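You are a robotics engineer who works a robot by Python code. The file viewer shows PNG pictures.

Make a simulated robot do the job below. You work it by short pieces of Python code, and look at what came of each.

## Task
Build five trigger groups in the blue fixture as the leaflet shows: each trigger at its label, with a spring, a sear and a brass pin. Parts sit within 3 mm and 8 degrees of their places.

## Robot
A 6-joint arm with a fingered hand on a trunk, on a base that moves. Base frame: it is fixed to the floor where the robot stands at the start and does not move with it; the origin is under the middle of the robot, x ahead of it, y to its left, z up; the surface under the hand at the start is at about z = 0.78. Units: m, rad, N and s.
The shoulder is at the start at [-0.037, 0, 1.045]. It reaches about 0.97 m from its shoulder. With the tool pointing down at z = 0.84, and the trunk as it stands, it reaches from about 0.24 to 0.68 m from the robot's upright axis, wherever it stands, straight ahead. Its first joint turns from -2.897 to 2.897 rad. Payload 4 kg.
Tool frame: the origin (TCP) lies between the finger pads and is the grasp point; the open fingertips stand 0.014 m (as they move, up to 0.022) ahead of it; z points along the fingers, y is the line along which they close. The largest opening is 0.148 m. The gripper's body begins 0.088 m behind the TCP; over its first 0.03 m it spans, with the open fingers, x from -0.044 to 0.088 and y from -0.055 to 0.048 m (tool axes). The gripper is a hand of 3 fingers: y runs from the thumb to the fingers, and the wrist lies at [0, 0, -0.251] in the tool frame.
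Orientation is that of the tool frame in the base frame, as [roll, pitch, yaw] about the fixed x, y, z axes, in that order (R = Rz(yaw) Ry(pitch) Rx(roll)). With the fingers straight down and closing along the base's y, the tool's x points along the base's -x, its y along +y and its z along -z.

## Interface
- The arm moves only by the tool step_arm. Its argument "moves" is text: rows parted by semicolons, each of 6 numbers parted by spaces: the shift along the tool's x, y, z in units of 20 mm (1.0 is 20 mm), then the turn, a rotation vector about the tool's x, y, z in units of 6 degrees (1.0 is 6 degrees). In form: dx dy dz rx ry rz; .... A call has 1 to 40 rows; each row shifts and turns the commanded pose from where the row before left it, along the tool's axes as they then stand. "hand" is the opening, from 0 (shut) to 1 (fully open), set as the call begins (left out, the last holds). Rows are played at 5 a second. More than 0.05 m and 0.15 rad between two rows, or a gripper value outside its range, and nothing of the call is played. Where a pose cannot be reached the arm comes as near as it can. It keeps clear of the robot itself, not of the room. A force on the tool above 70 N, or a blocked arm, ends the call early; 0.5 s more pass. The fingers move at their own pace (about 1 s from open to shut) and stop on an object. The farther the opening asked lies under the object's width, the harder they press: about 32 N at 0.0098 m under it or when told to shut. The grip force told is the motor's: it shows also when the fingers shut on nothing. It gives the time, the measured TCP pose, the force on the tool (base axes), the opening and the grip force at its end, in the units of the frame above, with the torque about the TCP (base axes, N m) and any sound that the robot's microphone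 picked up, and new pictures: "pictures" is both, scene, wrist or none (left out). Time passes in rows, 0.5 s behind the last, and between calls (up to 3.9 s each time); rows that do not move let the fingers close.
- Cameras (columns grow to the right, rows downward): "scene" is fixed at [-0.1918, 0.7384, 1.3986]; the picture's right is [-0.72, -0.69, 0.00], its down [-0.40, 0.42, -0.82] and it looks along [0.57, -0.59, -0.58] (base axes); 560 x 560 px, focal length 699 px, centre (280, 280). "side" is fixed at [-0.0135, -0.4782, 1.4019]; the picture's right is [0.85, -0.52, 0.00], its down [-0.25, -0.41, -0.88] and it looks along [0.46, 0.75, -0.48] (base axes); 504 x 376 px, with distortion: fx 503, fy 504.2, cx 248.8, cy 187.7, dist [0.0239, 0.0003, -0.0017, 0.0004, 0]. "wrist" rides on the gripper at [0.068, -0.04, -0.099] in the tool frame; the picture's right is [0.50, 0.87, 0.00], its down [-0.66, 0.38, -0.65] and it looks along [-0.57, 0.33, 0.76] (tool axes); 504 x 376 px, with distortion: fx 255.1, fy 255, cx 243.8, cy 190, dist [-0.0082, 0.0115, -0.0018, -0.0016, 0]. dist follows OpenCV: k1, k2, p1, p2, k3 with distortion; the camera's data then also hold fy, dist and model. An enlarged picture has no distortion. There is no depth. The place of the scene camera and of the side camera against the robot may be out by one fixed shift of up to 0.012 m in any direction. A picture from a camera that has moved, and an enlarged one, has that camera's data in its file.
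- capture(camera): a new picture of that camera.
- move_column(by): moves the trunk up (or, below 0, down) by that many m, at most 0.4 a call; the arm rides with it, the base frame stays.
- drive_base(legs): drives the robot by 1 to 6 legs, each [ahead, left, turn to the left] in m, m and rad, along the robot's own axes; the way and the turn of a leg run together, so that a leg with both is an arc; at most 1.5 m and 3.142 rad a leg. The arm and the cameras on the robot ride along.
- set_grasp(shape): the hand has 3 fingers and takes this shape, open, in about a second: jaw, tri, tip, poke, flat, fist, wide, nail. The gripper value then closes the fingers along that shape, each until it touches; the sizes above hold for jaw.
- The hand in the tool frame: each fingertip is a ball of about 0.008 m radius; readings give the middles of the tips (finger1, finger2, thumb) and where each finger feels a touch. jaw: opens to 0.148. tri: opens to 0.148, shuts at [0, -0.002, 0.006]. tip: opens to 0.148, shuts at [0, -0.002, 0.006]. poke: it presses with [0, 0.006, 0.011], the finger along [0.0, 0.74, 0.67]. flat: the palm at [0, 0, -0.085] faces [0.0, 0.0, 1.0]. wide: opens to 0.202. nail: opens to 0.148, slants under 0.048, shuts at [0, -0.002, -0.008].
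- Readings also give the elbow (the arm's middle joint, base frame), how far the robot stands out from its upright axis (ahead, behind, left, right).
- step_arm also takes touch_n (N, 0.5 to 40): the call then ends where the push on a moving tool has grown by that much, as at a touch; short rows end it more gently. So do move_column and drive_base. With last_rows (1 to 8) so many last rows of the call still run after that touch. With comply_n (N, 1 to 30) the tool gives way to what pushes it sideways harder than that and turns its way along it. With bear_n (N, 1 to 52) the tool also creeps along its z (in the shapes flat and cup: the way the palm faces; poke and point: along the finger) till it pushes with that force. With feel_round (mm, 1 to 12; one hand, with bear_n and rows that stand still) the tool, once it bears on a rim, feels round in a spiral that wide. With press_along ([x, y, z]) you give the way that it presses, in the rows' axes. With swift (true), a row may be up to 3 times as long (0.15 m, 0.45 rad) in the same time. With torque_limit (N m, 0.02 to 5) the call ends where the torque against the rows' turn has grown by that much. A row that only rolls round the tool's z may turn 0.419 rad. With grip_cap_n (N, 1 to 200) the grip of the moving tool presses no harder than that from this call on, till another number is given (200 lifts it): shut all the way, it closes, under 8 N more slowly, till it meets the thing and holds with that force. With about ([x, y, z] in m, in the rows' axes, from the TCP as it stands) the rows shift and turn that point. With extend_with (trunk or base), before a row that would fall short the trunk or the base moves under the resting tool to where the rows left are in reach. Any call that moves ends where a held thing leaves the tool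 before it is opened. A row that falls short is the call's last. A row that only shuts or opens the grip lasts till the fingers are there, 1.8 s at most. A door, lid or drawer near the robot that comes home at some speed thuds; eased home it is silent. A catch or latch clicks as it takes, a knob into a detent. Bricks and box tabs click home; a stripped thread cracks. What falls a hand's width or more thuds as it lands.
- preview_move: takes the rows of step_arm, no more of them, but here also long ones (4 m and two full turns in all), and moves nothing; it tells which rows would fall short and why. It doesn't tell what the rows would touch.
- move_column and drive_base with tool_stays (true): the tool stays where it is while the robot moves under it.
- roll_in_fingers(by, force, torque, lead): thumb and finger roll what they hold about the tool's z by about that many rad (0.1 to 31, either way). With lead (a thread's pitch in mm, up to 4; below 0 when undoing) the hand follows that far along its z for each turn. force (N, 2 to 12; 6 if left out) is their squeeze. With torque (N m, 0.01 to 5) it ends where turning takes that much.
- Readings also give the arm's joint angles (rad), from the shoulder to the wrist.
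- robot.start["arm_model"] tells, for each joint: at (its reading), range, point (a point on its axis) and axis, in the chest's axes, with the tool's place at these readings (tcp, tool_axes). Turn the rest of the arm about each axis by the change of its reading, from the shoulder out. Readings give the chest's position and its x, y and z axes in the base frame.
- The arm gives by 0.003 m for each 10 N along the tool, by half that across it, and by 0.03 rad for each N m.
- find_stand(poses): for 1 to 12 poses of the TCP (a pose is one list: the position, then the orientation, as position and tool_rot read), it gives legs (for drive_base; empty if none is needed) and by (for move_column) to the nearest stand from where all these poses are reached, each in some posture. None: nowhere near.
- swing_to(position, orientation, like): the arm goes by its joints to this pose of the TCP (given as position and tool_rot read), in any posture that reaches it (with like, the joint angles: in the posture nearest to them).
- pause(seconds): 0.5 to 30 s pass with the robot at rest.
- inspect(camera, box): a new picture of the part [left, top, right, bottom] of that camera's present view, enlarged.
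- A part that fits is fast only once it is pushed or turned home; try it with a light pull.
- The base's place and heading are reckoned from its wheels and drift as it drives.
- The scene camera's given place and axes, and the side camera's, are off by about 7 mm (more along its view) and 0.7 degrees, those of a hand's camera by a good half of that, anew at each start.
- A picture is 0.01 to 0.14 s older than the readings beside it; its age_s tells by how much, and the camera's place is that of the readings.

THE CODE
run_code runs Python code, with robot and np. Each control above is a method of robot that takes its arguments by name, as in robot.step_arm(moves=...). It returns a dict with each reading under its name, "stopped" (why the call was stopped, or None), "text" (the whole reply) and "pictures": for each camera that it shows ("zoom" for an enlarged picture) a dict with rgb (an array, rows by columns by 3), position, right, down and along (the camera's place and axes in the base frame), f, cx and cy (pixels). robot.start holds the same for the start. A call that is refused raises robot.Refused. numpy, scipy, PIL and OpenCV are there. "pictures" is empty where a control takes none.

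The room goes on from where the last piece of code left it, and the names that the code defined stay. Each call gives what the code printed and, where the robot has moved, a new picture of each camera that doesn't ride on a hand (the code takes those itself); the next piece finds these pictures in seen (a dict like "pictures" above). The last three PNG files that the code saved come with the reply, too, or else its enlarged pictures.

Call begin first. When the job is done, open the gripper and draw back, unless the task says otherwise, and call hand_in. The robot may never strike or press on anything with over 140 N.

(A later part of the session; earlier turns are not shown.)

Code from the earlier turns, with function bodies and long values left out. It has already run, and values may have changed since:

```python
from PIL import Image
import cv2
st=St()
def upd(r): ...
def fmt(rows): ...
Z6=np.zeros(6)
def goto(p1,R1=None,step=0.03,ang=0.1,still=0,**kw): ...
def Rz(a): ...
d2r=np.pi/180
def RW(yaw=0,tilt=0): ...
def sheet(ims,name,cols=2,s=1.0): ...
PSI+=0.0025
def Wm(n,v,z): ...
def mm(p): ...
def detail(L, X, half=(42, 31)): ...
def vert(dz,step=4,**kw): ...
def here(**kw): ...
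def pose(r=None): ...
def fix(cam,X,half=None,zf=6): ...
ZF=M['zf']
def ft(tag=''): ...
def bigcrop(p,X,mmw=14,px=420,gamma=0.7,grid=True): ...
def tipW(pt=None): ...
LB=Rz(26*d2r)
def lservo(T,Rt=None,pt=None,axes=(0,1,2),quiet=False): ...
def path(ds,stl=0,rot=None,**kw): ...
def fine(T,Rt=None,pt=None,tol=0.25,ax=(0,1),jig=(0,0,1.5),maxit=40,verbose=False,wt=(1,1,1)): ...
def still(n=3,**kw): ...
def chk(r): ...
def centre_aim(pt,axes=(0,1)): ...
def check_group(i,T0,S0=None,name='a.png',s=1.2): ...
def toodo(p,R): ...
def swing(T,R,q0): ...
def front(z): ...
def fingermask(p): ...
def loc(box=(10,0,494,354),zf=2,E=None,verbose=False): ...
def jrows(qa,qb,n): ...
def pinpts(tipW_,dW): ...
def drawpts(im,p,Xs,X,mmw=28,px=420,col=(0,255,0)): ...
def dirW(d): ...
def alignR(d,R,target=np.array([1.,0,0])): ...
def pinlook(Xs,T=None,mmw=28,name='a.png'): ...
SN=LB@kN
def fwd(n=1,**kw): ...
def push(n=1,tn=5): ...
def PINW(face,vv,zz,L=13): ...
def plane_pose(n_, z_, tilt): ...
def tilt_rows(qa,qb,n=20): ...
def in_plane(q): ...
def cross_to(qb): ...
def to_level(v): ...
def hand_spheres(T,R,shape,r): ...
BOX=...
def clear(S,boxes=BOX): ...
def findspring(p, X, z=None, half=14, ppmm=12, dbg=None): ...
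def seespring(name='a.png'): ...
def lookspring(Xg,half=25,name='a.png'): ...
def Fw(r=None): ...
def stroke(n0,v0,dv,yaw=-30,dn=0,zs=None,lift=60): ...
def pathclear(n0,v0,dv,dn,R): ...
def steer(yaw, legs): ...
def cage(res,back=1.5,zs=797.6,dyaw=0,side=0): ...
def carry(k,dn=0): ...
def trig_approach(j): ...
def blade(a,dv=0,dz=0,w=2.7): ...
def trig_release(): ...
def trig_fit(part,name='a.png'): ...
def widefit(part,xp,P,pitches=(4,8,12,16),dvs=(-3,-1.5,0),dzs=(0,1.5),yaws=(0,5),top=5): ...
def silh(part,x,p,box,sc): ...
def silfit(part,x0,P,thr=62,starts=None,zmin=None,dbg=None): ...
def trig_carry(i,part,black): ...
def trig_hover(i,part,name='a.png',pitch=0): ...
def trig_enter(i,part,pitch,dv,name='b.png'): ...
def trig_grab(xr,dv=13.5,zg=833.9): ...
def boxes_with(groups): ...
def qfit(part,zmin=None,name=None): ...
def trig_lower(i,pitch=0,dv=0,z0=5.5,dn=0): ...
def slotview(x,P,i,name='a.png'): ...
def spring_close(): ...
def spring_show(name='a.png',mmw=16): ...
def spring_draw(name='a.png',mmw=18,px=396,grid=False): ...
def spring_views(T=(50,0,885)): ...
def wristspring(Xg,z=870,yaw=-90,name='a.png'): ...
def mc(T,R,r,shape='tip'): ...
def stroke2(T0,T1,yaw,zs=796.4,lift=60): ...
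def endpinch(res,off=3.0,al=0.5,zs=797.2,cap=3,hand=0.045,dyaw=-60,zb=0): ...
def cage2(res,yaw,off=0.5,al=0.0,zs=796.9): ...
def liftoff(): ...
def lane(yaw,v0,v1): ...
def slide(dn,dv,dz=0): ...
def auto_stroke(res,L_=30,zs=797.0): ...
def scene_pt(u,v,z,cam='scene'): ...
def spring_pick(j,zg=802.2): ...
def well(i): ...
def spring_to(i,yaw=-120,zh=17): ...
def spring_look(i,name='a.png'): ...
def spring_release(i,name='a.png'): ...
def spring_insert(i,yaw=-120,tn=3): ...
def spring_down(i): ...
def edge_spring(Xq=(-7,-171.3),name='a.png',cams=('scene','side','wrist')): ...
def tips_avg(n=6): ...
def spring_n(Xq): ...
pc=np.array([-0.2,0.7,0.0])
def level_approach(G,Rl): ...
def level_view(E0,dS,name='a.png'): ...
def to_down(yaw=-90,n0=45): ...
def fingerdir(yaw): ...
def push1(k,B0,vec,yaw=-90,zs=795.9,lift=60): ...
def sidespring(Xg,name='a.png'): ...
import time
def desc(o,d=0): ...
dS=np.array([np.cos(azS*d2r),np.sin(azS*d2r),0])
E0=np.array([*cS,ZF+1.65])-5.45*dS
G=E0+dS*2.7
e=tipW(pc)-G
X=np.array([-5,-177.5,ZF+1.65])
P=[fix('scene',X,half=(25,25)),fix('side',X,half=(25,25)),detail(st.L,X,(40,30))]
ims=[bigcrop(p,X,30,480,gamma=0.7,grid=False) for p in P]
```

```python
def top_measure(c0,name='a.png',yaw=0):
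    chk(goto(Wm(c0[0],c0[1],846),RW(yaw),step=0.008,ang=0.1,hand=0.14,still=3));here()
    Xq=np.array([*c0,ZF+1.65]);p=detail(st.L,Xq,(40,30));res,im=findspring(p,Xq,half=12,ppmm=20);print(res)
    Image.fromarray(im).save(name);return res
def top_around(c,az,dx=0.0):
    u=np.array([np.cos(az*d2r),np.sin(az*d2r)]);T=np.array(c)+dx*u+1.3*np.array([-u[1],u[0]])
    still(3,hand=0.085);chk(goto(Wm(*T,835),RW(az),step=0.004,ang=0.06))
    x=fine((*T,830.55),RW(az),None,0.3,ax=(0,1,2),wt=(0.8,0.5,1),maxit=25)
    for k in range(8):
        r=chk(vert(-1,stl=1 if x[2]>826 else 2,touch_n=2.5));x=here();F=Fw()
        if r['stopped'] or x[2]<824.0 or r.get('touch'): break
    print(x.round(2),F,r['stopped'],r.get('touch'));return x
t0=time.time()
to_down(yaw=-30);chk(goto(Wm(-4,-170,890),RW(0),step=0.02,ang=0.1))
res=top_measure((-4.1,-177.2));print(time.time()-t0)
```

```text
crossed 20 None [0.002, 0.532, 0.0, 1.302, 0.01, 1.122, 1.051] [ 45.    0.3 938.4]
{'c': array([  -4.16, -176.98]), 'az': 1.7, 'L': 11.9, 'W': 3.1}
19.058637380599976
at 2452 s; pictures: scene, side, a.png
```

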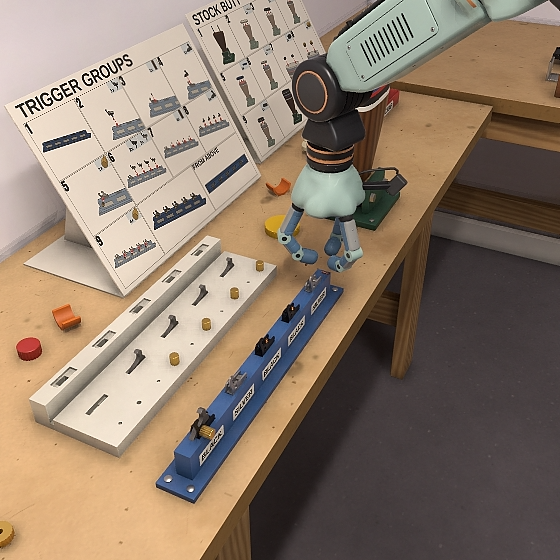

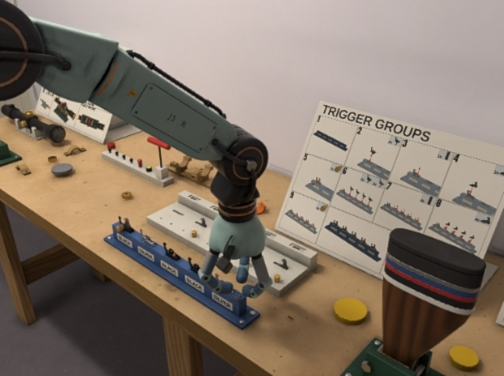

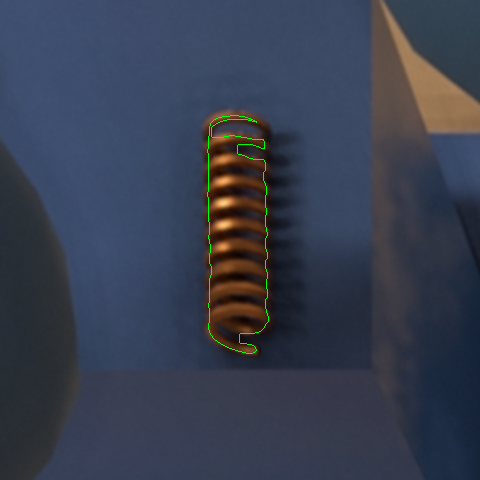

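```python
def top_shift(cn,tgt_c,tgt_v,dyaw=0,guard=0.35):
    x0=here();off=cn-x0[0];tn=tgt_c-off
    still(7,hand=0.0,grip_cap_n=4);ft()
    tp=np.array(st.r['fingertips'])*1e3;rr=np.hypot(tp[:,0],tp[:,1])
    if not(rr.max()<10.9 and st.r.get('touch') and all(t is not None for t in st.r['touch'])): print('grip?');return
    tgt=np.array([tn,tgt_v,max(x0[2],823.3)]);x=x0
    if abs(dyaw)>1:
        p0,R0=pose();goto(p0+Rz(PSI)@(tgt-x0+[0.7,0,0])*1e-3,Rz(dyaw*d2r)@R0,step=0.002,ang=0.07,still=1);x=here();print(x.round(2))
    for k in range(6):
        e=tgt-x
        if -0.4<e[0]<guard and abs(e[2])<0.75 and abs(e[1])<1.3: break
        c=[np.array([a,b_,round(e[2])]) for a in range(-7,8) for b_ in range(-7,8)];c=min(c,key=lambda s:((LB@s-e)[0]*3)**2+(LB@s-e)[1]**2)
        m=max(1,int(np.abs(c).max()/1.5));path([LB@c/m*(1 if k<2 else 0.6)]*m,stl=1,comply_n=None);x=here();print(x.round(2),Fw())
    ft();print('predicted centre',round(x[0]+off,2))
    if x[0]+off>tgt_c-guard-0.05:
        still(5,hand=0.045);still(3,hand=0.075);ft()
    x=here();edge_spring((-7,tgt_v-1.5),cams=('wrist','scene','side'));print(spring_n((-7,tgt_v-1.5)))
x=top_around((-3.85,-177.3),-2)
if x[2]<824.1 and not st.r.get('touch'): top_shift(-3.85,-9.2,-176.9)
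```

```text
fine 6 err [-0.08  0.26  0.19] [-1.1  2.9  5.3]
[  -3.45 -176.15  823.69] [-0.1 -0.4  0.1] None None
 r [8.4 9.2 9.2] z [-8.4 -7.4 -7.7] w 0.0011 gf 3.1 F [-0.2, 0.1, 1.0] touch [[5.2, -1.4, -2.8], [-3.7, 0.4, -1.7], [1.2, -3.0, -2.8]]
[  -9.27 -176.97  824.1 ] [-0.3  0.7 -1. ]
[  -8.85 -177.9   824.12] [ 0.1 -0.1 -0.6]
 r [8.4 9.2 9.2] z [-8.4 -7.4 -7.7] w 0.0011 gf 3.0 F [0.1, -0.1, -0.6] touch [[5.1, -1.2, -2.9], [-3.8, 0.4, -2.1], [0.7, -2.7, -3.6]]
predicted centre -9.21
 r [13.8 12.4 12.8] z [-8.2 -7.7 -7.4] w 0.0105 gf 0.2 F [0.1, 0.1, 1.1] touch None
Traceback (most recent call last):
  File "code263", line 19, in <module>
    if x[2]<824.1 and not st.r.get('touch'): top_shift(-3.85,-9.2,-176.9)
                                             ~~~~~~~~~^^^^^^^^^^^^^^^^^^^
  File "code263", line 17, in top_shift
    x=here();edge_spring((-7,tgt_v-1.5),cams=('wrist','scene','side'));print(spring_n((-7,tgt_v-1.5)))
                                                                             ~~~~~~~~^^^^^^^^^^^^^^^^
  File "code221", line 10, in spring_n
    rows=np.where(m.sum(1)>8)[0];n0=g[rows[0]];sel=m&(N<n0+3);sel2=m&(N>n0+5)&(N<n0+8)
                                      ~~~~^^^
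IndexError: index 0 is out of bounds for axis 0 with size 0
at 2471 s; pictures: scene, side, a.png
```

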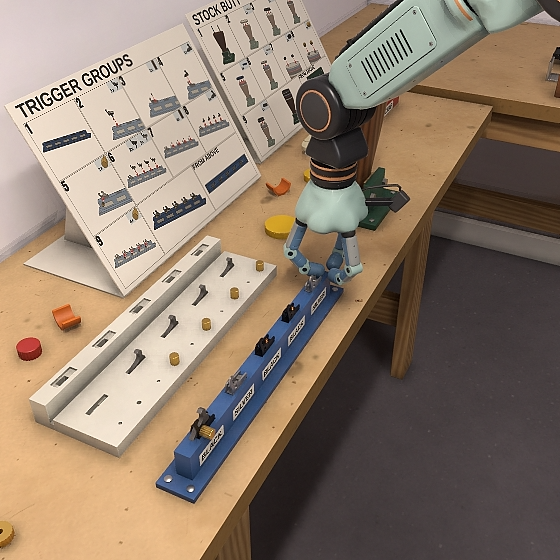

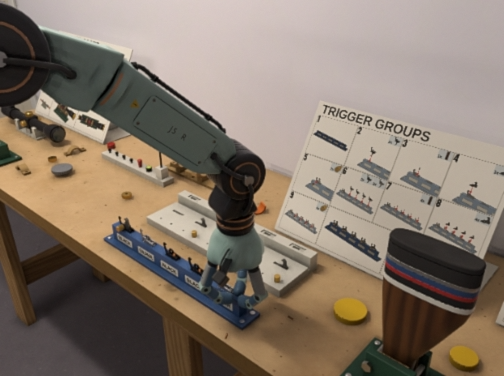

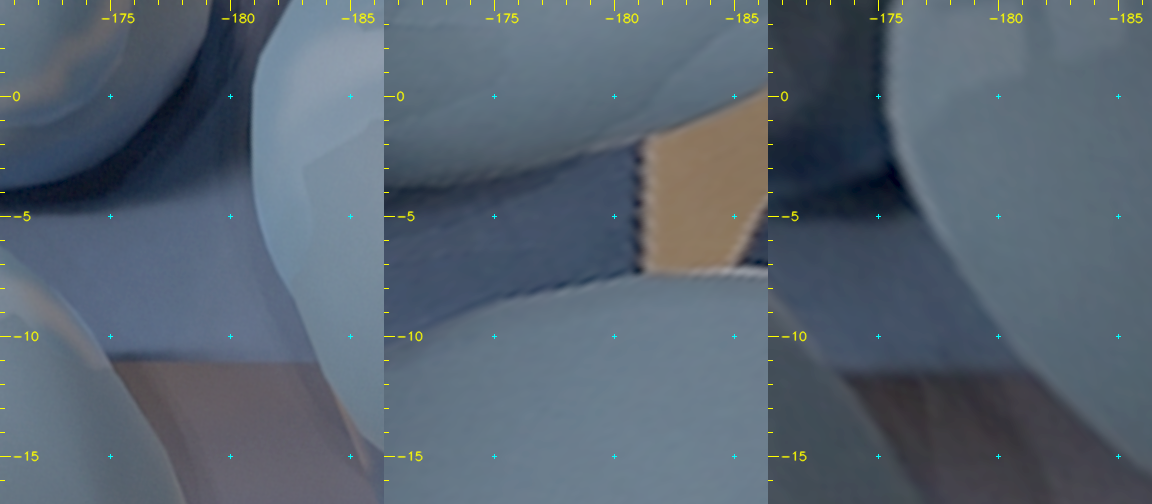

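```python
chk(vert(30,step=5,touch_n=4));chk(goto(Wm(-35,-185,885),RW(-90),step=0.012,ang=0.12,still=2));here()
X=np.array([-45,-185,780.]);P=[fix('scene',X,half=(45,45)),fix('side',X,half=(45,45))]
p=detail(st.L,X,(90,70));res,im=findspring(p,np.array([-45,-185,780.05]),half=30,ppmm=8);print(res)
sheet([bigcrop(p,X,80,480,gamma=0.7,grid=False) for p in P]+[im],'a.png',3)
```

```text
{'c': array([ -52.12, -192.67]), 'az': 30.6, 'L': 10.4, 'W': 3.1}
at 2475 s; pictures: scene, side, a.png
```

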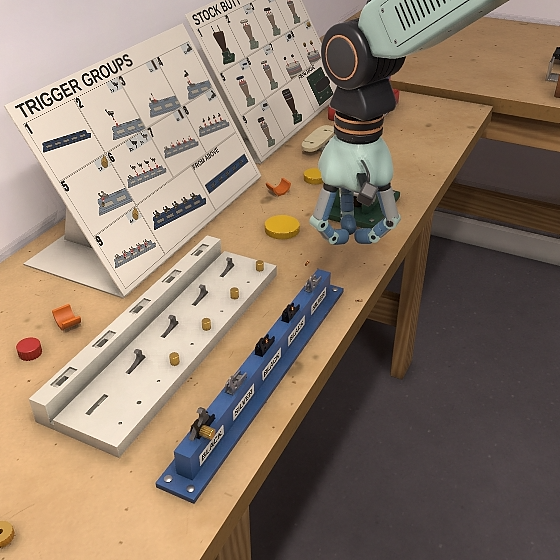

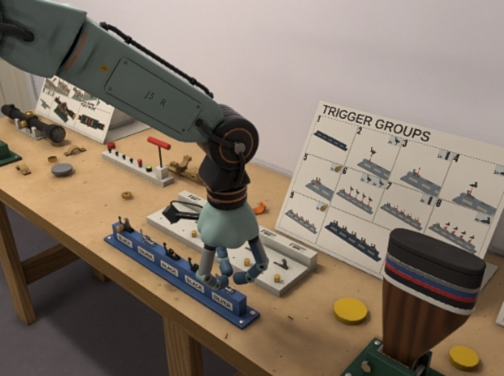

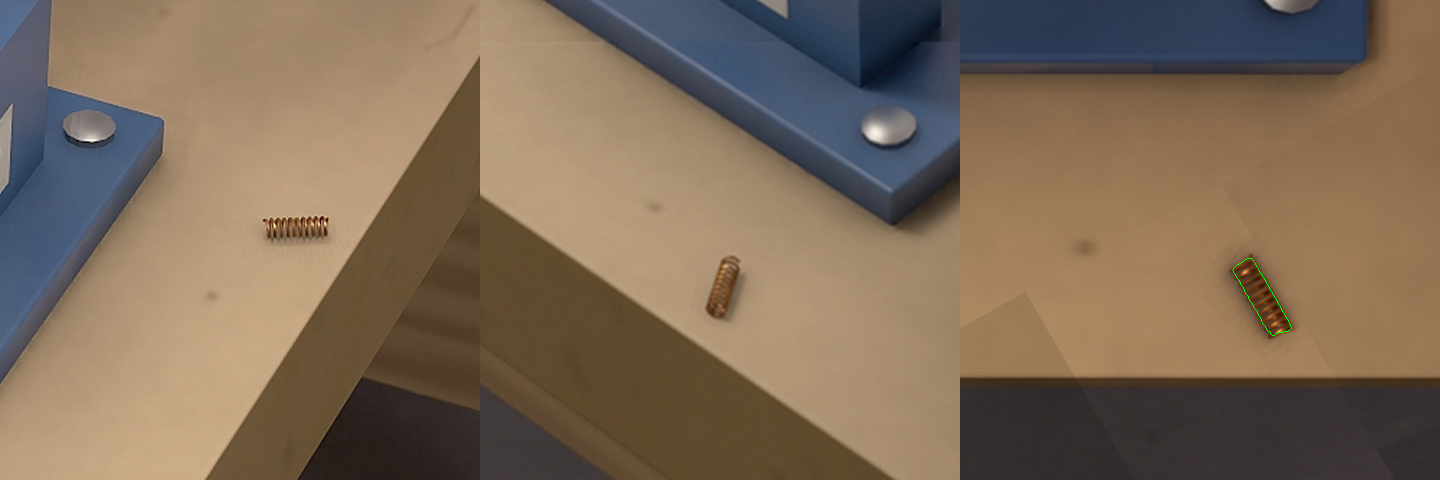

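```python
cA=np.array([-52.12,-192.67]);azA=30.6
print(mc((*cA,779.4),RW(azA),14.5,'nail'))
def bench_hover(c,yaw,name='a.png'):
    still(3,hand=0.09)
    chk(goto(Wm(*c,880),RW(yaw),step=0.012,ang=0.12));chk(goto(Wm(*c,835),RW(yaw),step=0.01,still=2,touch_n=5));here()
    res,im0=seespring();d=res['c']-mm(st.L['vp'])[:2]
    r=chk(path([(d[0]/8,d[1]/8,-4.75)]*8,stl=2,touch_n=4));print(r['stopped'],r.get('touch'),mm(pose()[0]).round(2));here()
    res,im=seespring();X=np.array([*c,790.]);p=fix('scene',X,half=(60,60))
    sheet([cv2.resize(im0,(480,480)),cv2.resize(im,(480,480)),bigcrop(p,X,120,480,gamma=0.7,grid=False)],name,3);return res
res=bench_hover(cA,azA);print(st.r["joints allow a turn about the tool's z of"])
```

```text
{'plate': 2.6}
tcp [ -50.64 -195.55  833.9 ] spring {'c': array([ -51.85, -192.66]), 'az': 31.2, 'L': 11.6, 'W': 3.5} [-1.2  2.9]
None None [ -54.35 -193.06  795.68]
tcp [ -52.84 -192.64  795.89] spring {'c': array([ -51.72, -192.41]), 'az': 31.7, 'L': 12.7, 'W': 4.0} [1.1 0.2]
[5.411, -0.349]
at 2485 s; pictures: scene, side, a.png
```

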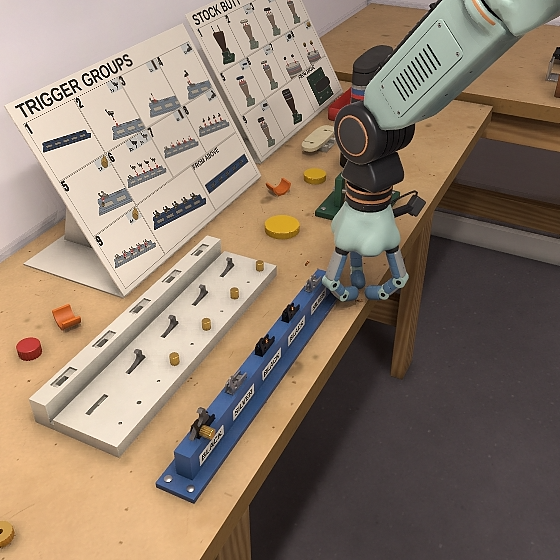

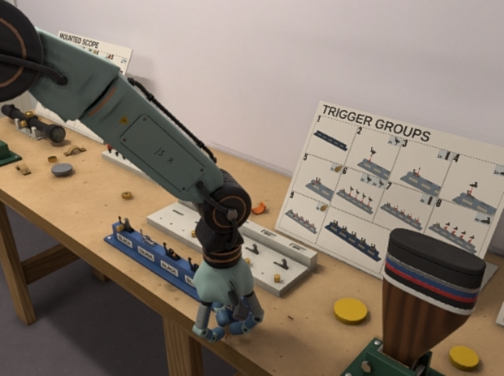

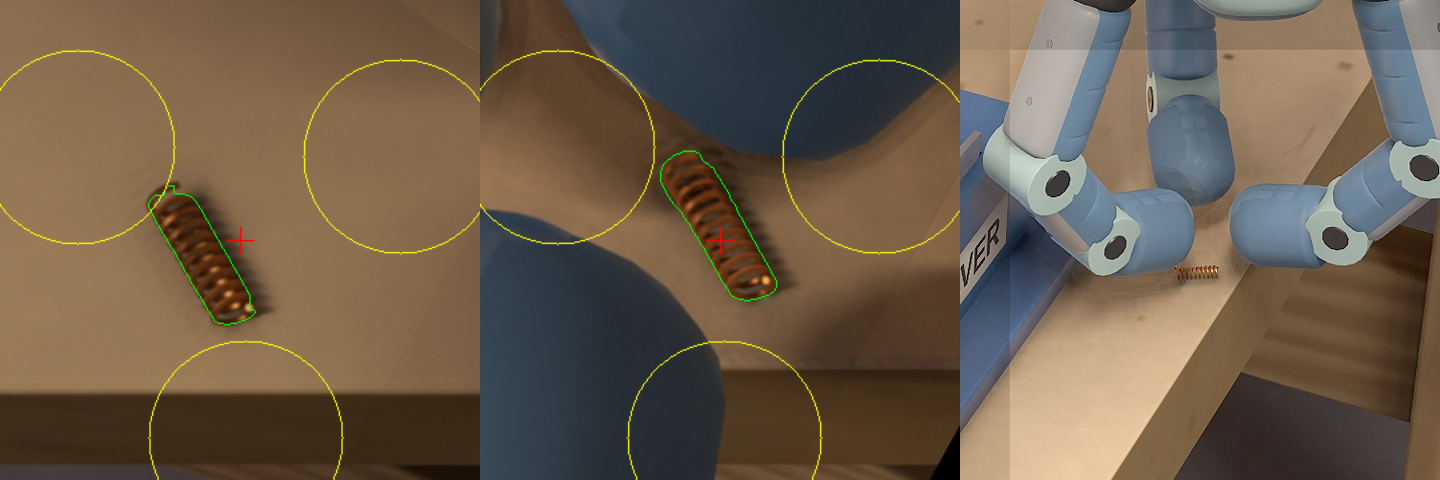

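```python
def bench_down(c,yaw,strong=True):
    u=np.array([np.cos(yaw*d2r),np.sin(yaw*d2r)]);T=np.array(c)+0.6*np.array([-u[1],u[0]])
    still(3,hand=0.078)
    if strong: x=fine((*T,791),RW(yaw),None,0.3,maxit=20)
    r=chk(vert(783.5-mm(st.L['vp'])[2],step=1.1,stl=2,touch_n=3));print(r['stopped'],r.get('touch'),Fw());here()
    res,im=seespring();d=res['c']-mm(st.L['vp'])[:2];print('along',round(d@u,2),'across',round(d@[-u[1],u[0]],2));Image.fromarray(cv2.resize(im,(480,480))).save('a.png');return res
res=bench_down((-51.85,-192.55),31.2)
```

```text
fine 9 err [ 0.05  0.28 -0.03] [-0.9  3.2  3. ]
None None [0.4 0.2 1.2]
tcp [ -52.91 -192.64  783.42] spring {'c': array([ -52.37, -192.83]), 'az': 33.0, 'L': 13.2, 'W': 4.3} [ 0.5 -0.2]
along 0.36 across -0.44
at 2496 s; pictures: scene, side, a.png
```

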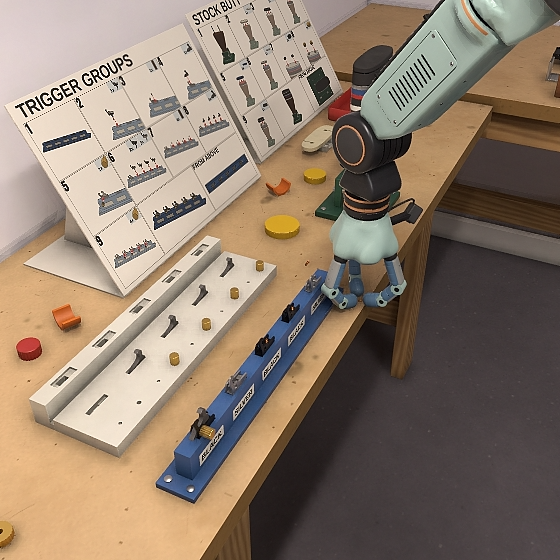

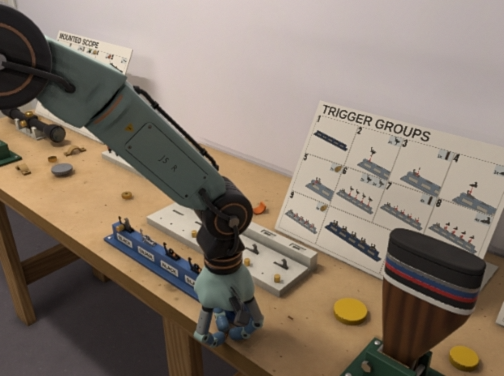

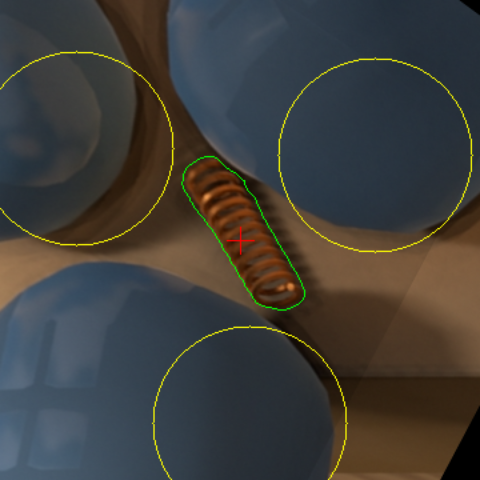

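```python
def bench_grab():
    r=upd(robot.step_arm(moves=fmt([Z6]*9),bear_n=3));z=mm(pose()[0])[2];print(r['stopped'],round(z,2),Fw())
    assert z<780.6
    r=upd(robot.step_arm(moves=fmt([Z6]*7),hand=0.0,grip_cap_n=5,bear_n=3));ft()
    r=path([(0,0,2)]*3+[(0,0,6)]*2,comply_n=None,stl=1);ft()
    return r.get('touch') and all(t is not None for t in r['touch'])
def lay(n=-6.3,v=-176.8,yaw=-1):
    x=mm(pose()[0]);chk(goto(Wm(x[0],x[1],842),step=0.01))
    chk(goto(Wm(n-1.5,v,838),RW(yaw),step=0.01,ang=0.1,still=1));x=lservo((n,v,831.2),RW(yaw));ft()
    r=chk(vert(824.3-x[2],step=1.2,stl=1,touch_n=2.5));x=here()
    for k in range(3):
        if x[2]<823.45 or r['stopped'] or Fw()[2]>1.8: break
        r=chk(vert(-0.8,stl=2,touch_n=2.5));x=here()
    print(x.round(2),r['stopped']);ft();return x
if bench_grab():
    x=lay()
    if x[0]>-7.3 and x[2]<823.6:
        still(5,hand=0.045);still(3,hand=0.075);ft();x=here();edge_spring((-7,-178),cams=('wrist','scene','side'));print(spring_n((-7,-178)))
```

```text
None 779.28 [-0.5  0.4  1.9]
 r [9.3 9.8 9. ] z [-8.5 -8.  -9.1] w 0.0031 gf 5.1 F [-0.3, 0.8, 2.6] touch [[5.0, 0.9, -1.7], [-4.4, 0.3, -2.2], [0.4, -3.5, -4.9]]
 r [9.3 9.8 9. ] z [-8.5 -8.  -9.1] w 0.0031 gf 4.7 F [-0.6, 0.4, 0.3] touch [[4.5, -1.2, -2.6], [-4.5, -0.8, -3.4], [0.2, -2.4, -2.7]]
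lservo err [-0.02  0.03 -0.25] [2.3 2.  2.2]
 r [9.3 9.8 7.4] z [-8.2 -8.  -8.9] w 0.0023 gf 5.2 F [0.6, 0.7, -0.4] touch [[5.9, 0.7, -3.0], [-6.0, 0.1, -3.3], [1.0, -3.0, -3.5]]
[  -6.09 -176.95  823.36] None
 r [9.3 9.8 7.4] z [-8.2 -8.  -8.9] w 0.0023 gf 5.2 F [0.5, 0.3, -0.2] touch [[5.8, 0.2, -2.2], [-5.1, -0.1, -2.0], [-0.3, -2.9, -3.1]]
 r [14.4 14.2 13.2] z [-8.5 -7.7 -9.5] w 0.0113 gf 0.1 F [-0.2, -0.3, 1.2] touch [None, [-12.0, 7.3, -0.7], None]
(np.float64(-12.2), np.float64(0.55), np.float64(-179.37), np.float64(-179.17))
at 2512 s; pictures: scene, side, a.png
```

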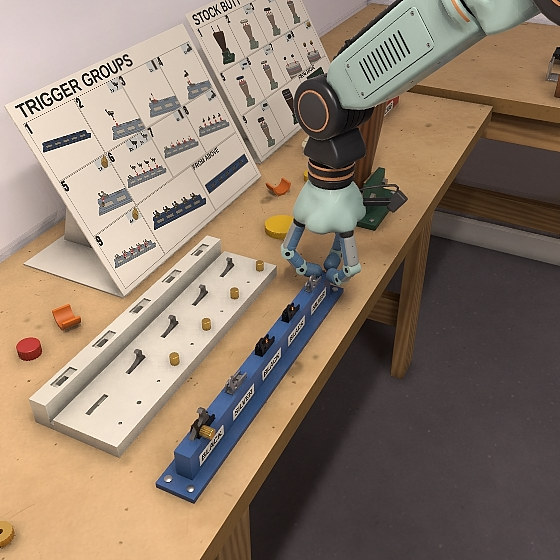

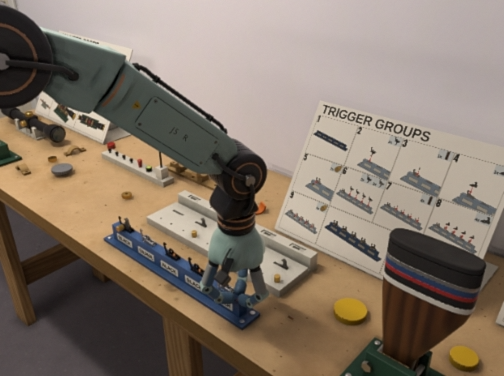

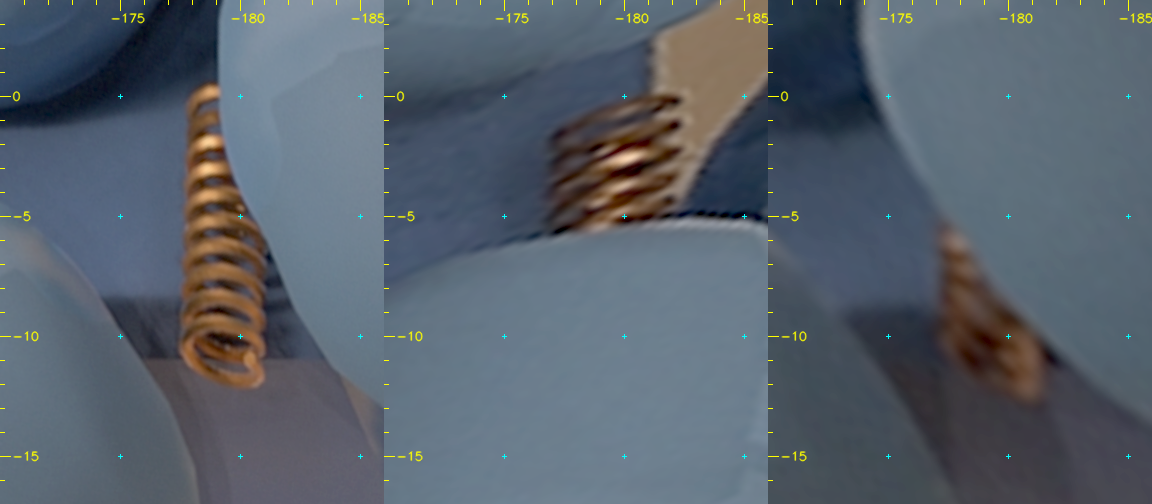

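```python
def top_shift(cn,tgt_c,tgt_v,guard=0.3):
    x0=here();off=cn-x0[0];tn=tgt_c-off
    still(7,hand=0.0,grip_cap_n=4);ft()
    if not(st.r.get('touch') and all(t is not None for t in st.r['touch'])): print('grip?');return
    tgt=np.array([tn,tgt_v,823.2]);x=x0
    for k in range(7):
        e=tgt-x
        if -0.45<e[0]<guard and -0.4<e[2]<0.7 and abs(e[1])<1.1: break
        ez=-1 if e[2]<=-0.4 else (1 if e[2]>=0.7 else 0)
        c=[np.array([a,b_,ez]) for a in range(-7,8) for b_ in range(-7,8)];c=min(c,key=lambda s:((LB@s-e)[0]*3)**2+(LB@s-e)[1]**2)
        m=max(1,int(np.abs(c).max()/1.5));path([LB@c/m*(1 if k<1 else 0.65)]*m,stl=1,comply_n=None);x=here();print(x.round(2),Fw())
    A=[np.array(still(1)['touch'],float)*1e3 for j in range(3)];A=np.mean(A,0);print('touch',A.round(1).tolist(),'predicted centre',round(x[0]+off,2))
    skew=(A[0,0]+A[1,0])/2+A[2,0]/2
    if x[0]+off>tgt_c-guard-0.05 and x[2]<823.65 and skew<0.9:
        still(5,hand=0.045);still(3,hand=0.075);ft()
        x=here();edge_spring((-7,tgt_v-1.5),cams=('wrist','scene','side'));print(spring_n((-7,tgt_v-1.5)))
    else: print('not released',skew)
top_shift(-5.83,-8.7,-176.9)
```

```text
r [9.9 9.3 7.1] z [-8.  -8.1 -9.2] w 0.002 gf 3.0 F [0.0, 0.2, -0.5] touch [[4.9, 0.4, -1.4], [-4.5, -1.2, -2.1], [0.1, -3.1, -3.7]]
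[  -9.2  -175.89  823.81] [ 0.5 -0.8 -0.1]
[  -9.06 -176.01  823.66] [0.7 0.1 1.5]
[  -8.8  -176.63  823.45] [0.5 0.3 4.1]
touch [[4.2, 0.7, -0.8], [-5.9, 0.6, -2.0], [-0.4, -3.0, -3.0]] predicted centre -8.49
 r [14.3 13.8 13.1] z [-8.2 -8.3 -8.4] w 0.0114 gf 0.1 F [-0.8, -1.5, 3.8] touch [None, [-11.9, 7.0, -1.2], None]
(np.float64(-14.7), np.float64(-1.75), np.float64(-178.13), np.float64(-178.28))
at 2519 s; pictures: scene, side, a.png
```

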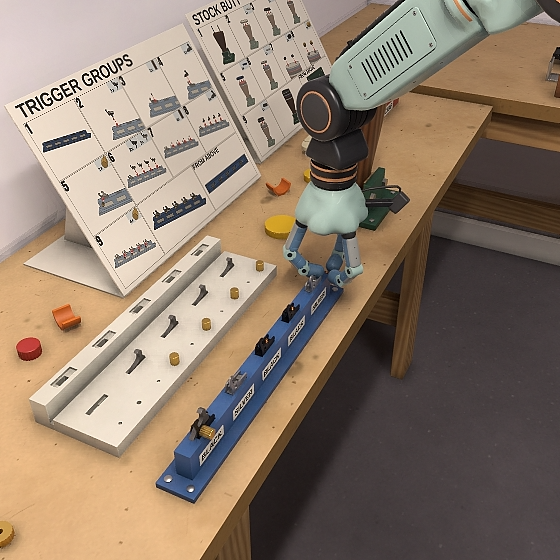

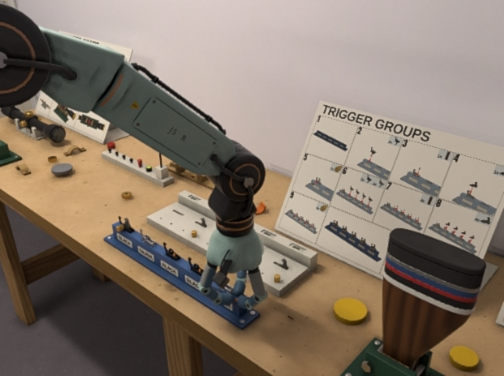

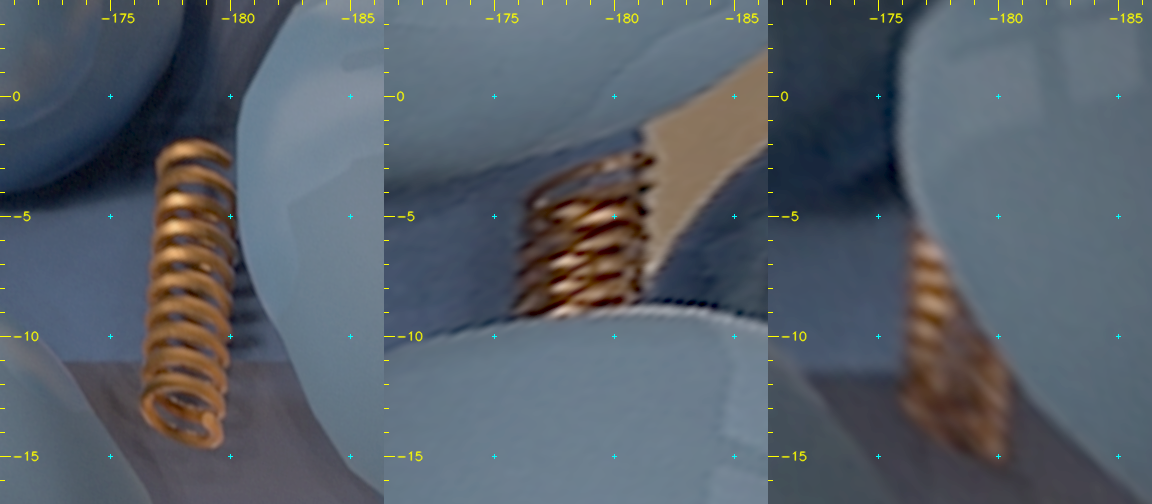

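```python
top_shift(-8.22,-8.95,-177.0)
```

```text
r [9.4 9.4 8.5] z [-8.3 -7.9 -7.6] w 0.0023 gf 4.2 F [-0.3, -0.1, 4.0] touch [[4.1, 0.4, -2.1], [-5.9, 1.6, -1.7], [0.3, -2.6, -2.4]]
[  -9.19 -176.57  823.15] [-0.2 -0.4  4.3]
[ -10.75 -177.35  823.09] [0.4 0.4 2. ]
[ -10.46 -177.04  823.04] [-0.7 -0.4  2.7]
[ -10.54 -177.01  823.15] [-1.5 -0.8  3.2]
[ -10.54 -177.    823.16] [-0.3 -1.7  2.4]
[ -10.22 -177.56  822.95] [-1.1  0.9  2.7]
touch [[5.8, -0.4, -2.1], [-6.0, 1.8, -1.9], [0.8, -2.9, -2.6]] predicted centre -9.03
 r [14.  14.1 13. ] z [-8.  -9.4 -8.1] w 0.0111 gf 0.0 F [0.0, -0.6, 2.7] touch [None, [-11.9, 6.7, -0.8], None]
Traceback (most recent call last):
  File "code269", line 1, in <module>
    top_shift(-8.22,-8.95,-177.0)
    ~~~~~~~~~^^^^^^^^^^^^^^^^^^^^
  File "code268", line 16, in top_shift
    x=here();edge_spring((-7,tgt_v-1.5),cams=('wrist','scene','side'));print(spring_n((-7,tgt_v-1.5)))
                                                                             ~~~~~~~~^^^^^^^^^^^^^^^^
  File "code221", line 10, in spring_n
    rows=np.where(m.sum(1)>8)[0];n0=g[rows[0]];sel=m&(N<n0+3);sel2=m&(N>n0+5)&(N<n0+8)
                                      ~~~~^^^
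IndexError: index 0 is out of bounds for axis 0 with size 0
at 2528 s; pictures: scene, side, a.png
```

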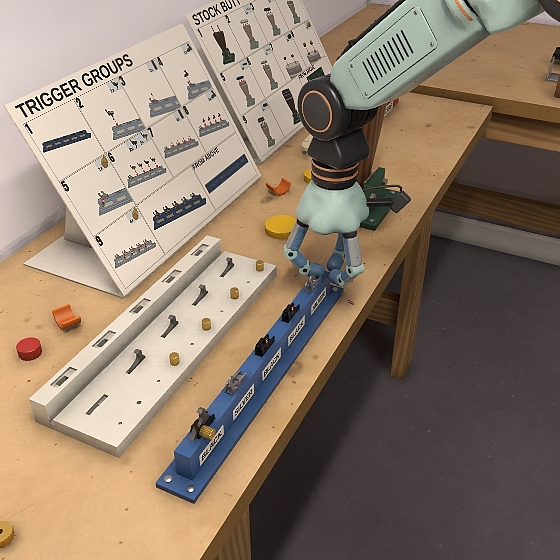

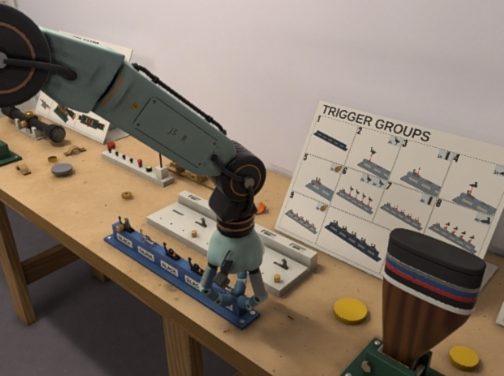

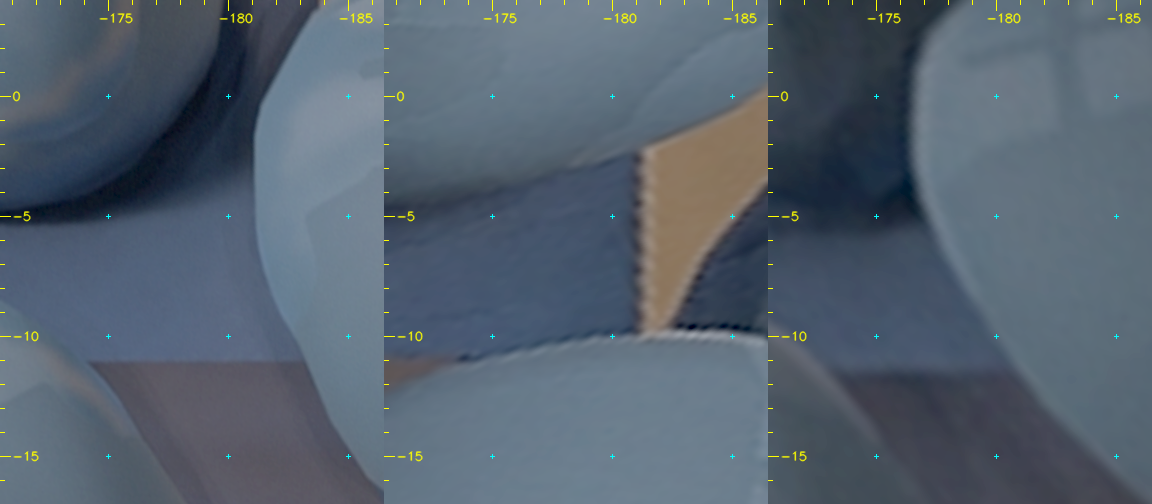

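```python
chk(vert(30,step=5,touch_n=4));chk(goto(Wm(-35,-185,885),RW(-90),step=0.012,ang=0.12,still=2));here()
X=np.array([-45,-185,780.]);P=[fix('scene',X,half=(45,45)),fix('side',X,half=(45,45))]
p=detail(st.L,X,(90,70));res,im=findspring(p,np.array([-45,-185,780.05]),half=30,ppmm=8);print(res)
sheet([bigcrop(p,X,80,480,gamma=0.7,grid=False) for p in P]+[im],'a.png',3)
```

```text
{'c': array([ -42.98, -183.7 ]), 'az': -16.9, 'L': 11.1, 'W': 3.3}
at 2533 s; pictures: scene, side, a.png
```

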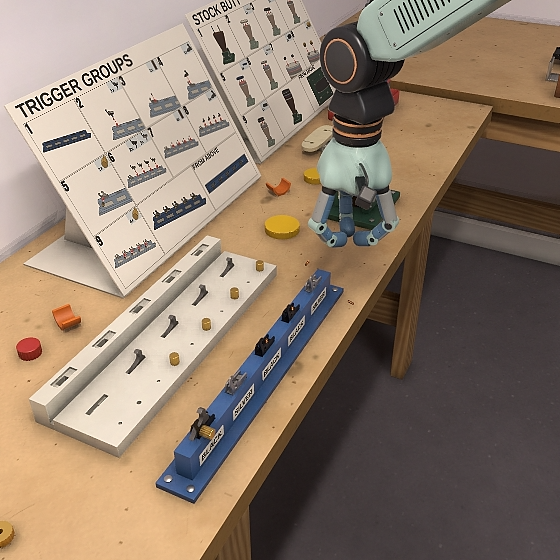

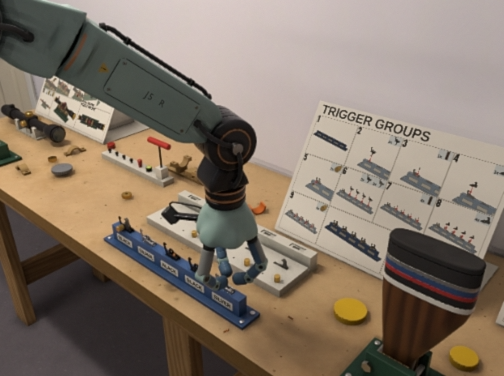

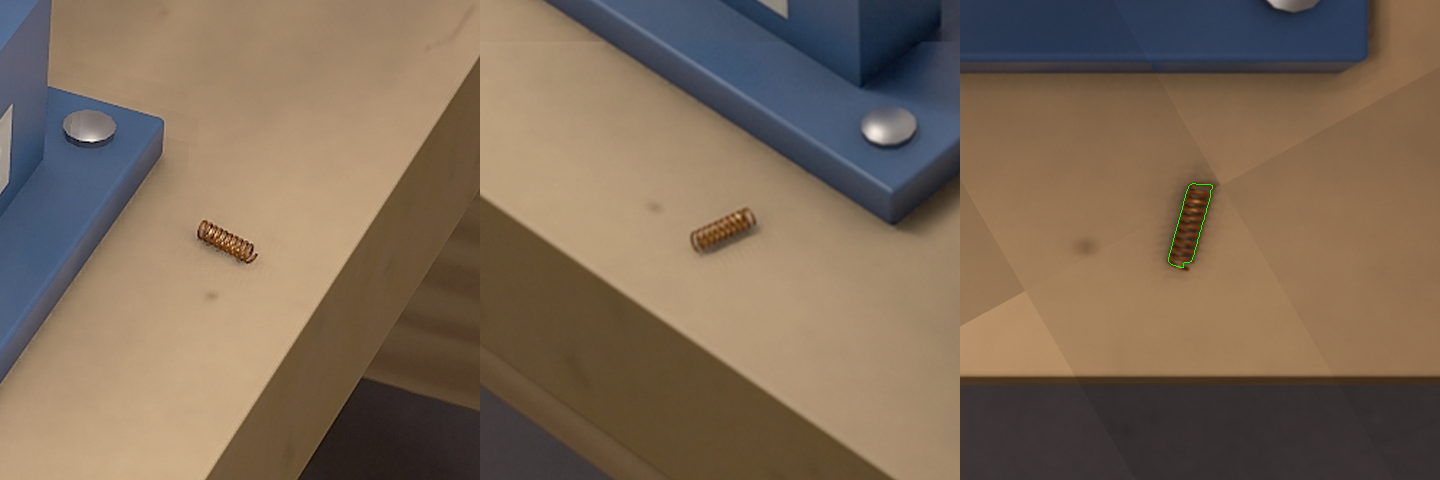

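```python
BOX['plate']=(-24,24,-204.6,206,770,786)
for n in (-43,-46,-49):
    for v in (-183.7,-190,-196,-202):
        print(n,v,[(yw,min(list(mc((n,v,779.4),RW(yw),13.3,'nail').values())+[6])) for yw in (150,156,163,170)])
```

```text
-43 -183.7 [(150, -4.1), (156, -5.4), (163, -6.6), (170, -6.7)]
-43 -190 [(150, -4.1), (156, -2.2), (163, -4.8), (170, -6.5)]
-43 -196 [(150, -4.1), (156, -1.9), (163, -0.8), (170, -3.2)]
-43 -202 [(150, -4.1), (156, -1.9), (163, 1.1), (170, 1.4)]
-46 -183.7 [(150, -1.8), (156, -3.3), (163, -5.7), (170, -6.6)]
-46 -190 [(150, -1.8), (156, -0.0), (163, -2.9), (170, -5.5)]
-46 -196 [(150, -1.8), (156, 0.5), (163, 1.1), (170, -1.5)]
-46 -202 [(150, -1.8), (156, 0.5), (163, 3.8), (170, 3.1)]
-49 -183.7 [(150, 0.4), (156, -0.8), (163, -3.6), (170, -5.2)]
-49 -190 [(150, 0.4), (156, 2.3), (163, -1.0), (170, -4.0)]
-49 -196 [(150, 0.4), (156, 3.0), (163, 3.1), (170, 0.2)]
-49 -202 [(150, 0.4), (156, 3.0), (163, 6), (170, 4.9)]
at 2533 s; pictures: none, as the robot has not moved
```

```python
cA=np.array([-43.0,-183.7]);yw=-196.0;u=np.array([np.cos(-16.9*d2r),np.sin(-16.9*d2r)]);w_=np.array([-u[1],u[0]])
T=cA-13.0*w_
for r_ in (23,18,13.3,9): print(T.round(1),r_,mc((*T,779.4),RW(yw),r_,'nail'))
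chk(goto(Wm(*T,890),RW(-140),ang=0.12,hand=0.205));chk(goto(Wm(*T,880),RW(yw),ang=0.12,still=2));ft()
chk(goto(Wm(*T,835),RW(yw),step=0.01,still=2,touch_n=5));here();res,im0=seespring();d=res['c']-13*w_-mm(st.L['vp'])[:2]
r=chk(path([(d[0]/8,d[1]/8,-4.9)]*8,stl=2,touch_n=4));print(r['stopped'],r.get('touch'),mm(pose()[0]).round(2));here()
res,im=seespring();d=res['c']-mm(st.L['vp'])[:2];print('along',d@u,'across',d@w_);X=np.array([*cA,790.]);p=fix('scene',X,half=(60,60))
sheet([cv2.resize(im0,(480,480)),cv2.resize(im,(480,480)),bigcrop(p,X,120,480,gamma=0.7,grid=False)],'a.png',3)
```

```text
[ -46.8 -196.1] 23 {'plate': 2.3}
[ -46.8 -196.1] 18 {'plate': 1.6}
[ -46.8 -196.1] 13.3 {'plate': 1.4}
[ -46.8 -196.1] 9 {'plate': 1.2}
 r [23.4 23.6 23.3] z [-8.4 -7.8 -8.6] w 0.0296 gf 0.1 F [0.3, 0.1, 0.2] touch None
weak loc {'n': 51, 'med': 0.5481257713446523, 'inl': 0.5882352941176471, 'x': array([-0.21, -0.85, -0.23, -0.1 ,  0.04, -0.09]), 'sd': array([0.18, 0.11, 0.43, 1.98, 2.  , 1.93]), 'score': 4.729638532524972}
tcp [ -46.15 -195.77  833.75] spring {'c': array([ -42.71, -183.6 ]), 'az': -16.4, 'L': 10.9, 'W': 3.3} [ 3.4 12.2]
None None [ -47.7  -195.28  794.78]
tcp [ -46.41 -195.78  794.9 ] spring {'c': array([ -42.79, -183.57]), 'az': -15.3, 'L': 11.6, 'W': 4.0} [ 3.6 12.2]
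along -0.08773868388687399 across 12.736815814504745
at 2542 s; pictures: scene, side, a.png
```

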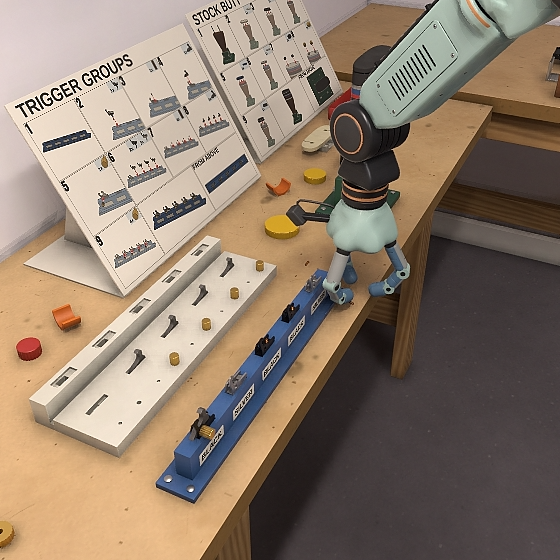

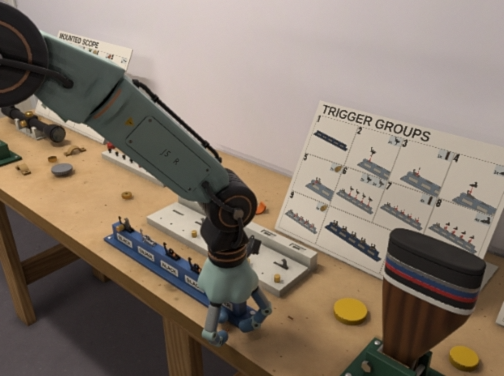

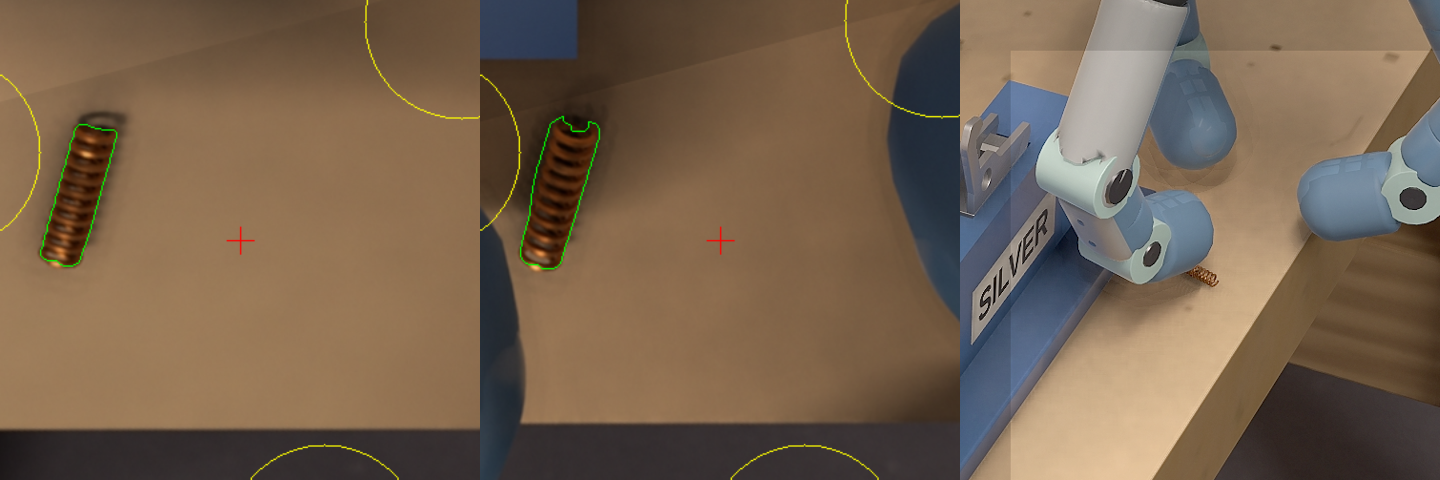

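```python
r=chk(vert(-12,step=1.5,stl=2,touch_n=3));print(r['stopped'],r.get('touch'),mm(pose()[0]).round(2),Fw());x=here()
for k in range(4):
    if x[2]<780.3 or r['stopped'] or r.get('touch'): break
    r=chk(vert(-0.9,stl=2,touch_n=3));x=here();print(x.round(2),mm(pose()[0]).round(2),Fw(),r.get('touch'))
res,im0=seespring()
if not r['stopped']:
    r=path([(*(-w_*1.0),0)]*9,stl=2,touch_n=5);print(r['stopped'],r.get('touch'),Fw());x=here()
Xq=np.array([*(cA-6*w_),780.05]);res,im=findspring(detail(st.L,Xq,(50,40)),Xq,half=18,ppmm=10);print(x.round(2),res)
X=np.array([*cA,790.]);p=fix('scene',X,half=(60,60))
sheet([cv2.resize(im0,(480,480)),cv2.resize(im,(480,480)),bigcrop(p,X,120,480,gamma=0.7,grid=False)],'a.png',3)
```

```text
None None [ -47.8  -195.25  783.48] [-0.1 -0.2  0.2]
weak loc {'n': 46, 'med': 0.16737479123281102, 'inl': 0.9130434782608695, 'x': array([ 0.01, -0.61, -0.37,  0.11,  0.11,  0.25]), 'sd': array([0.15, 0.11, 0.25, 1.96, 1.98, 1.74]), 'score': 5.575093946278216}
weak loc {'n': 37, 'med': 0.27853227651484574, 'inl': 0.7837837837837838, 'x': array([ 0.32, -0.04,  0.01, -0.02,  0.01, -0.  ]), 'sd': array([0.18, 0.12, 0.26, 1.98, 1.98, 1.91]), 'score': 4.221758929771751}
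[ -47.11 -195.81  781.99] [ -47.41 -195.68  781.98] [-0.4  0.2  0.4] None
weak loc {'n': 45, 'med': 0.2264952364217722, 'inl': 0.8444444444444444, 'x': array([-0.58,  0.1 , -0.86, -0.09,  0.02,  0.24]), 'sd': array([0.15, 0.11, 0.24, 1.96, 1.98, 1.75]), 'score': 5.38376533204028}
[ -46.46 -195.82  781.12] [ -47.43 -196.09  781.98] [-0.7  0.  -0.8] None
weak loc {'n': 34, 'med': 0.24962525803960325, 'inl': 0.8235294117647058, 'x': array([ 0.44,  0.51,  0.21, -0.02,  0.04,  0.12]), 'sd': array([0.18, 0.12, 0.24, 1.98, 1.98, 1.94]), 'score': 4.25676615682505}
[ -47.14 -195.8   779.98] [ -47.71 -194.96  779.78] [-0.2 -0.4  0.6] None
tcp [ -47.14 -195.8   779.98] spring {'c': array([ -43.97, -183.55]), 'az': -16.8, 'L': 11.8, 'W': 4.0} [ 3.2 12.2]
None None [-0.1 -0.5  0.2]
weak loc {'n': 39, 'med': 0.25277130817575927, 'inl': 0.9230769230769231, 'x': array([0.24, 0.21, 0.23, 0.06, 0.11, 0.25]), 'sd': array([0.17, 0.12, 0.25, 1.98, 1.98, 1.87]), 'score': 4.483106486781218}
[ -48.71 -203.95  780.3 ] {'c': array([ -41.55, -189.63]), 'az': -5.8, 'L': 6.9, 'W': 3.3}
at 2549 s; pictures: scene, side, a.png
```

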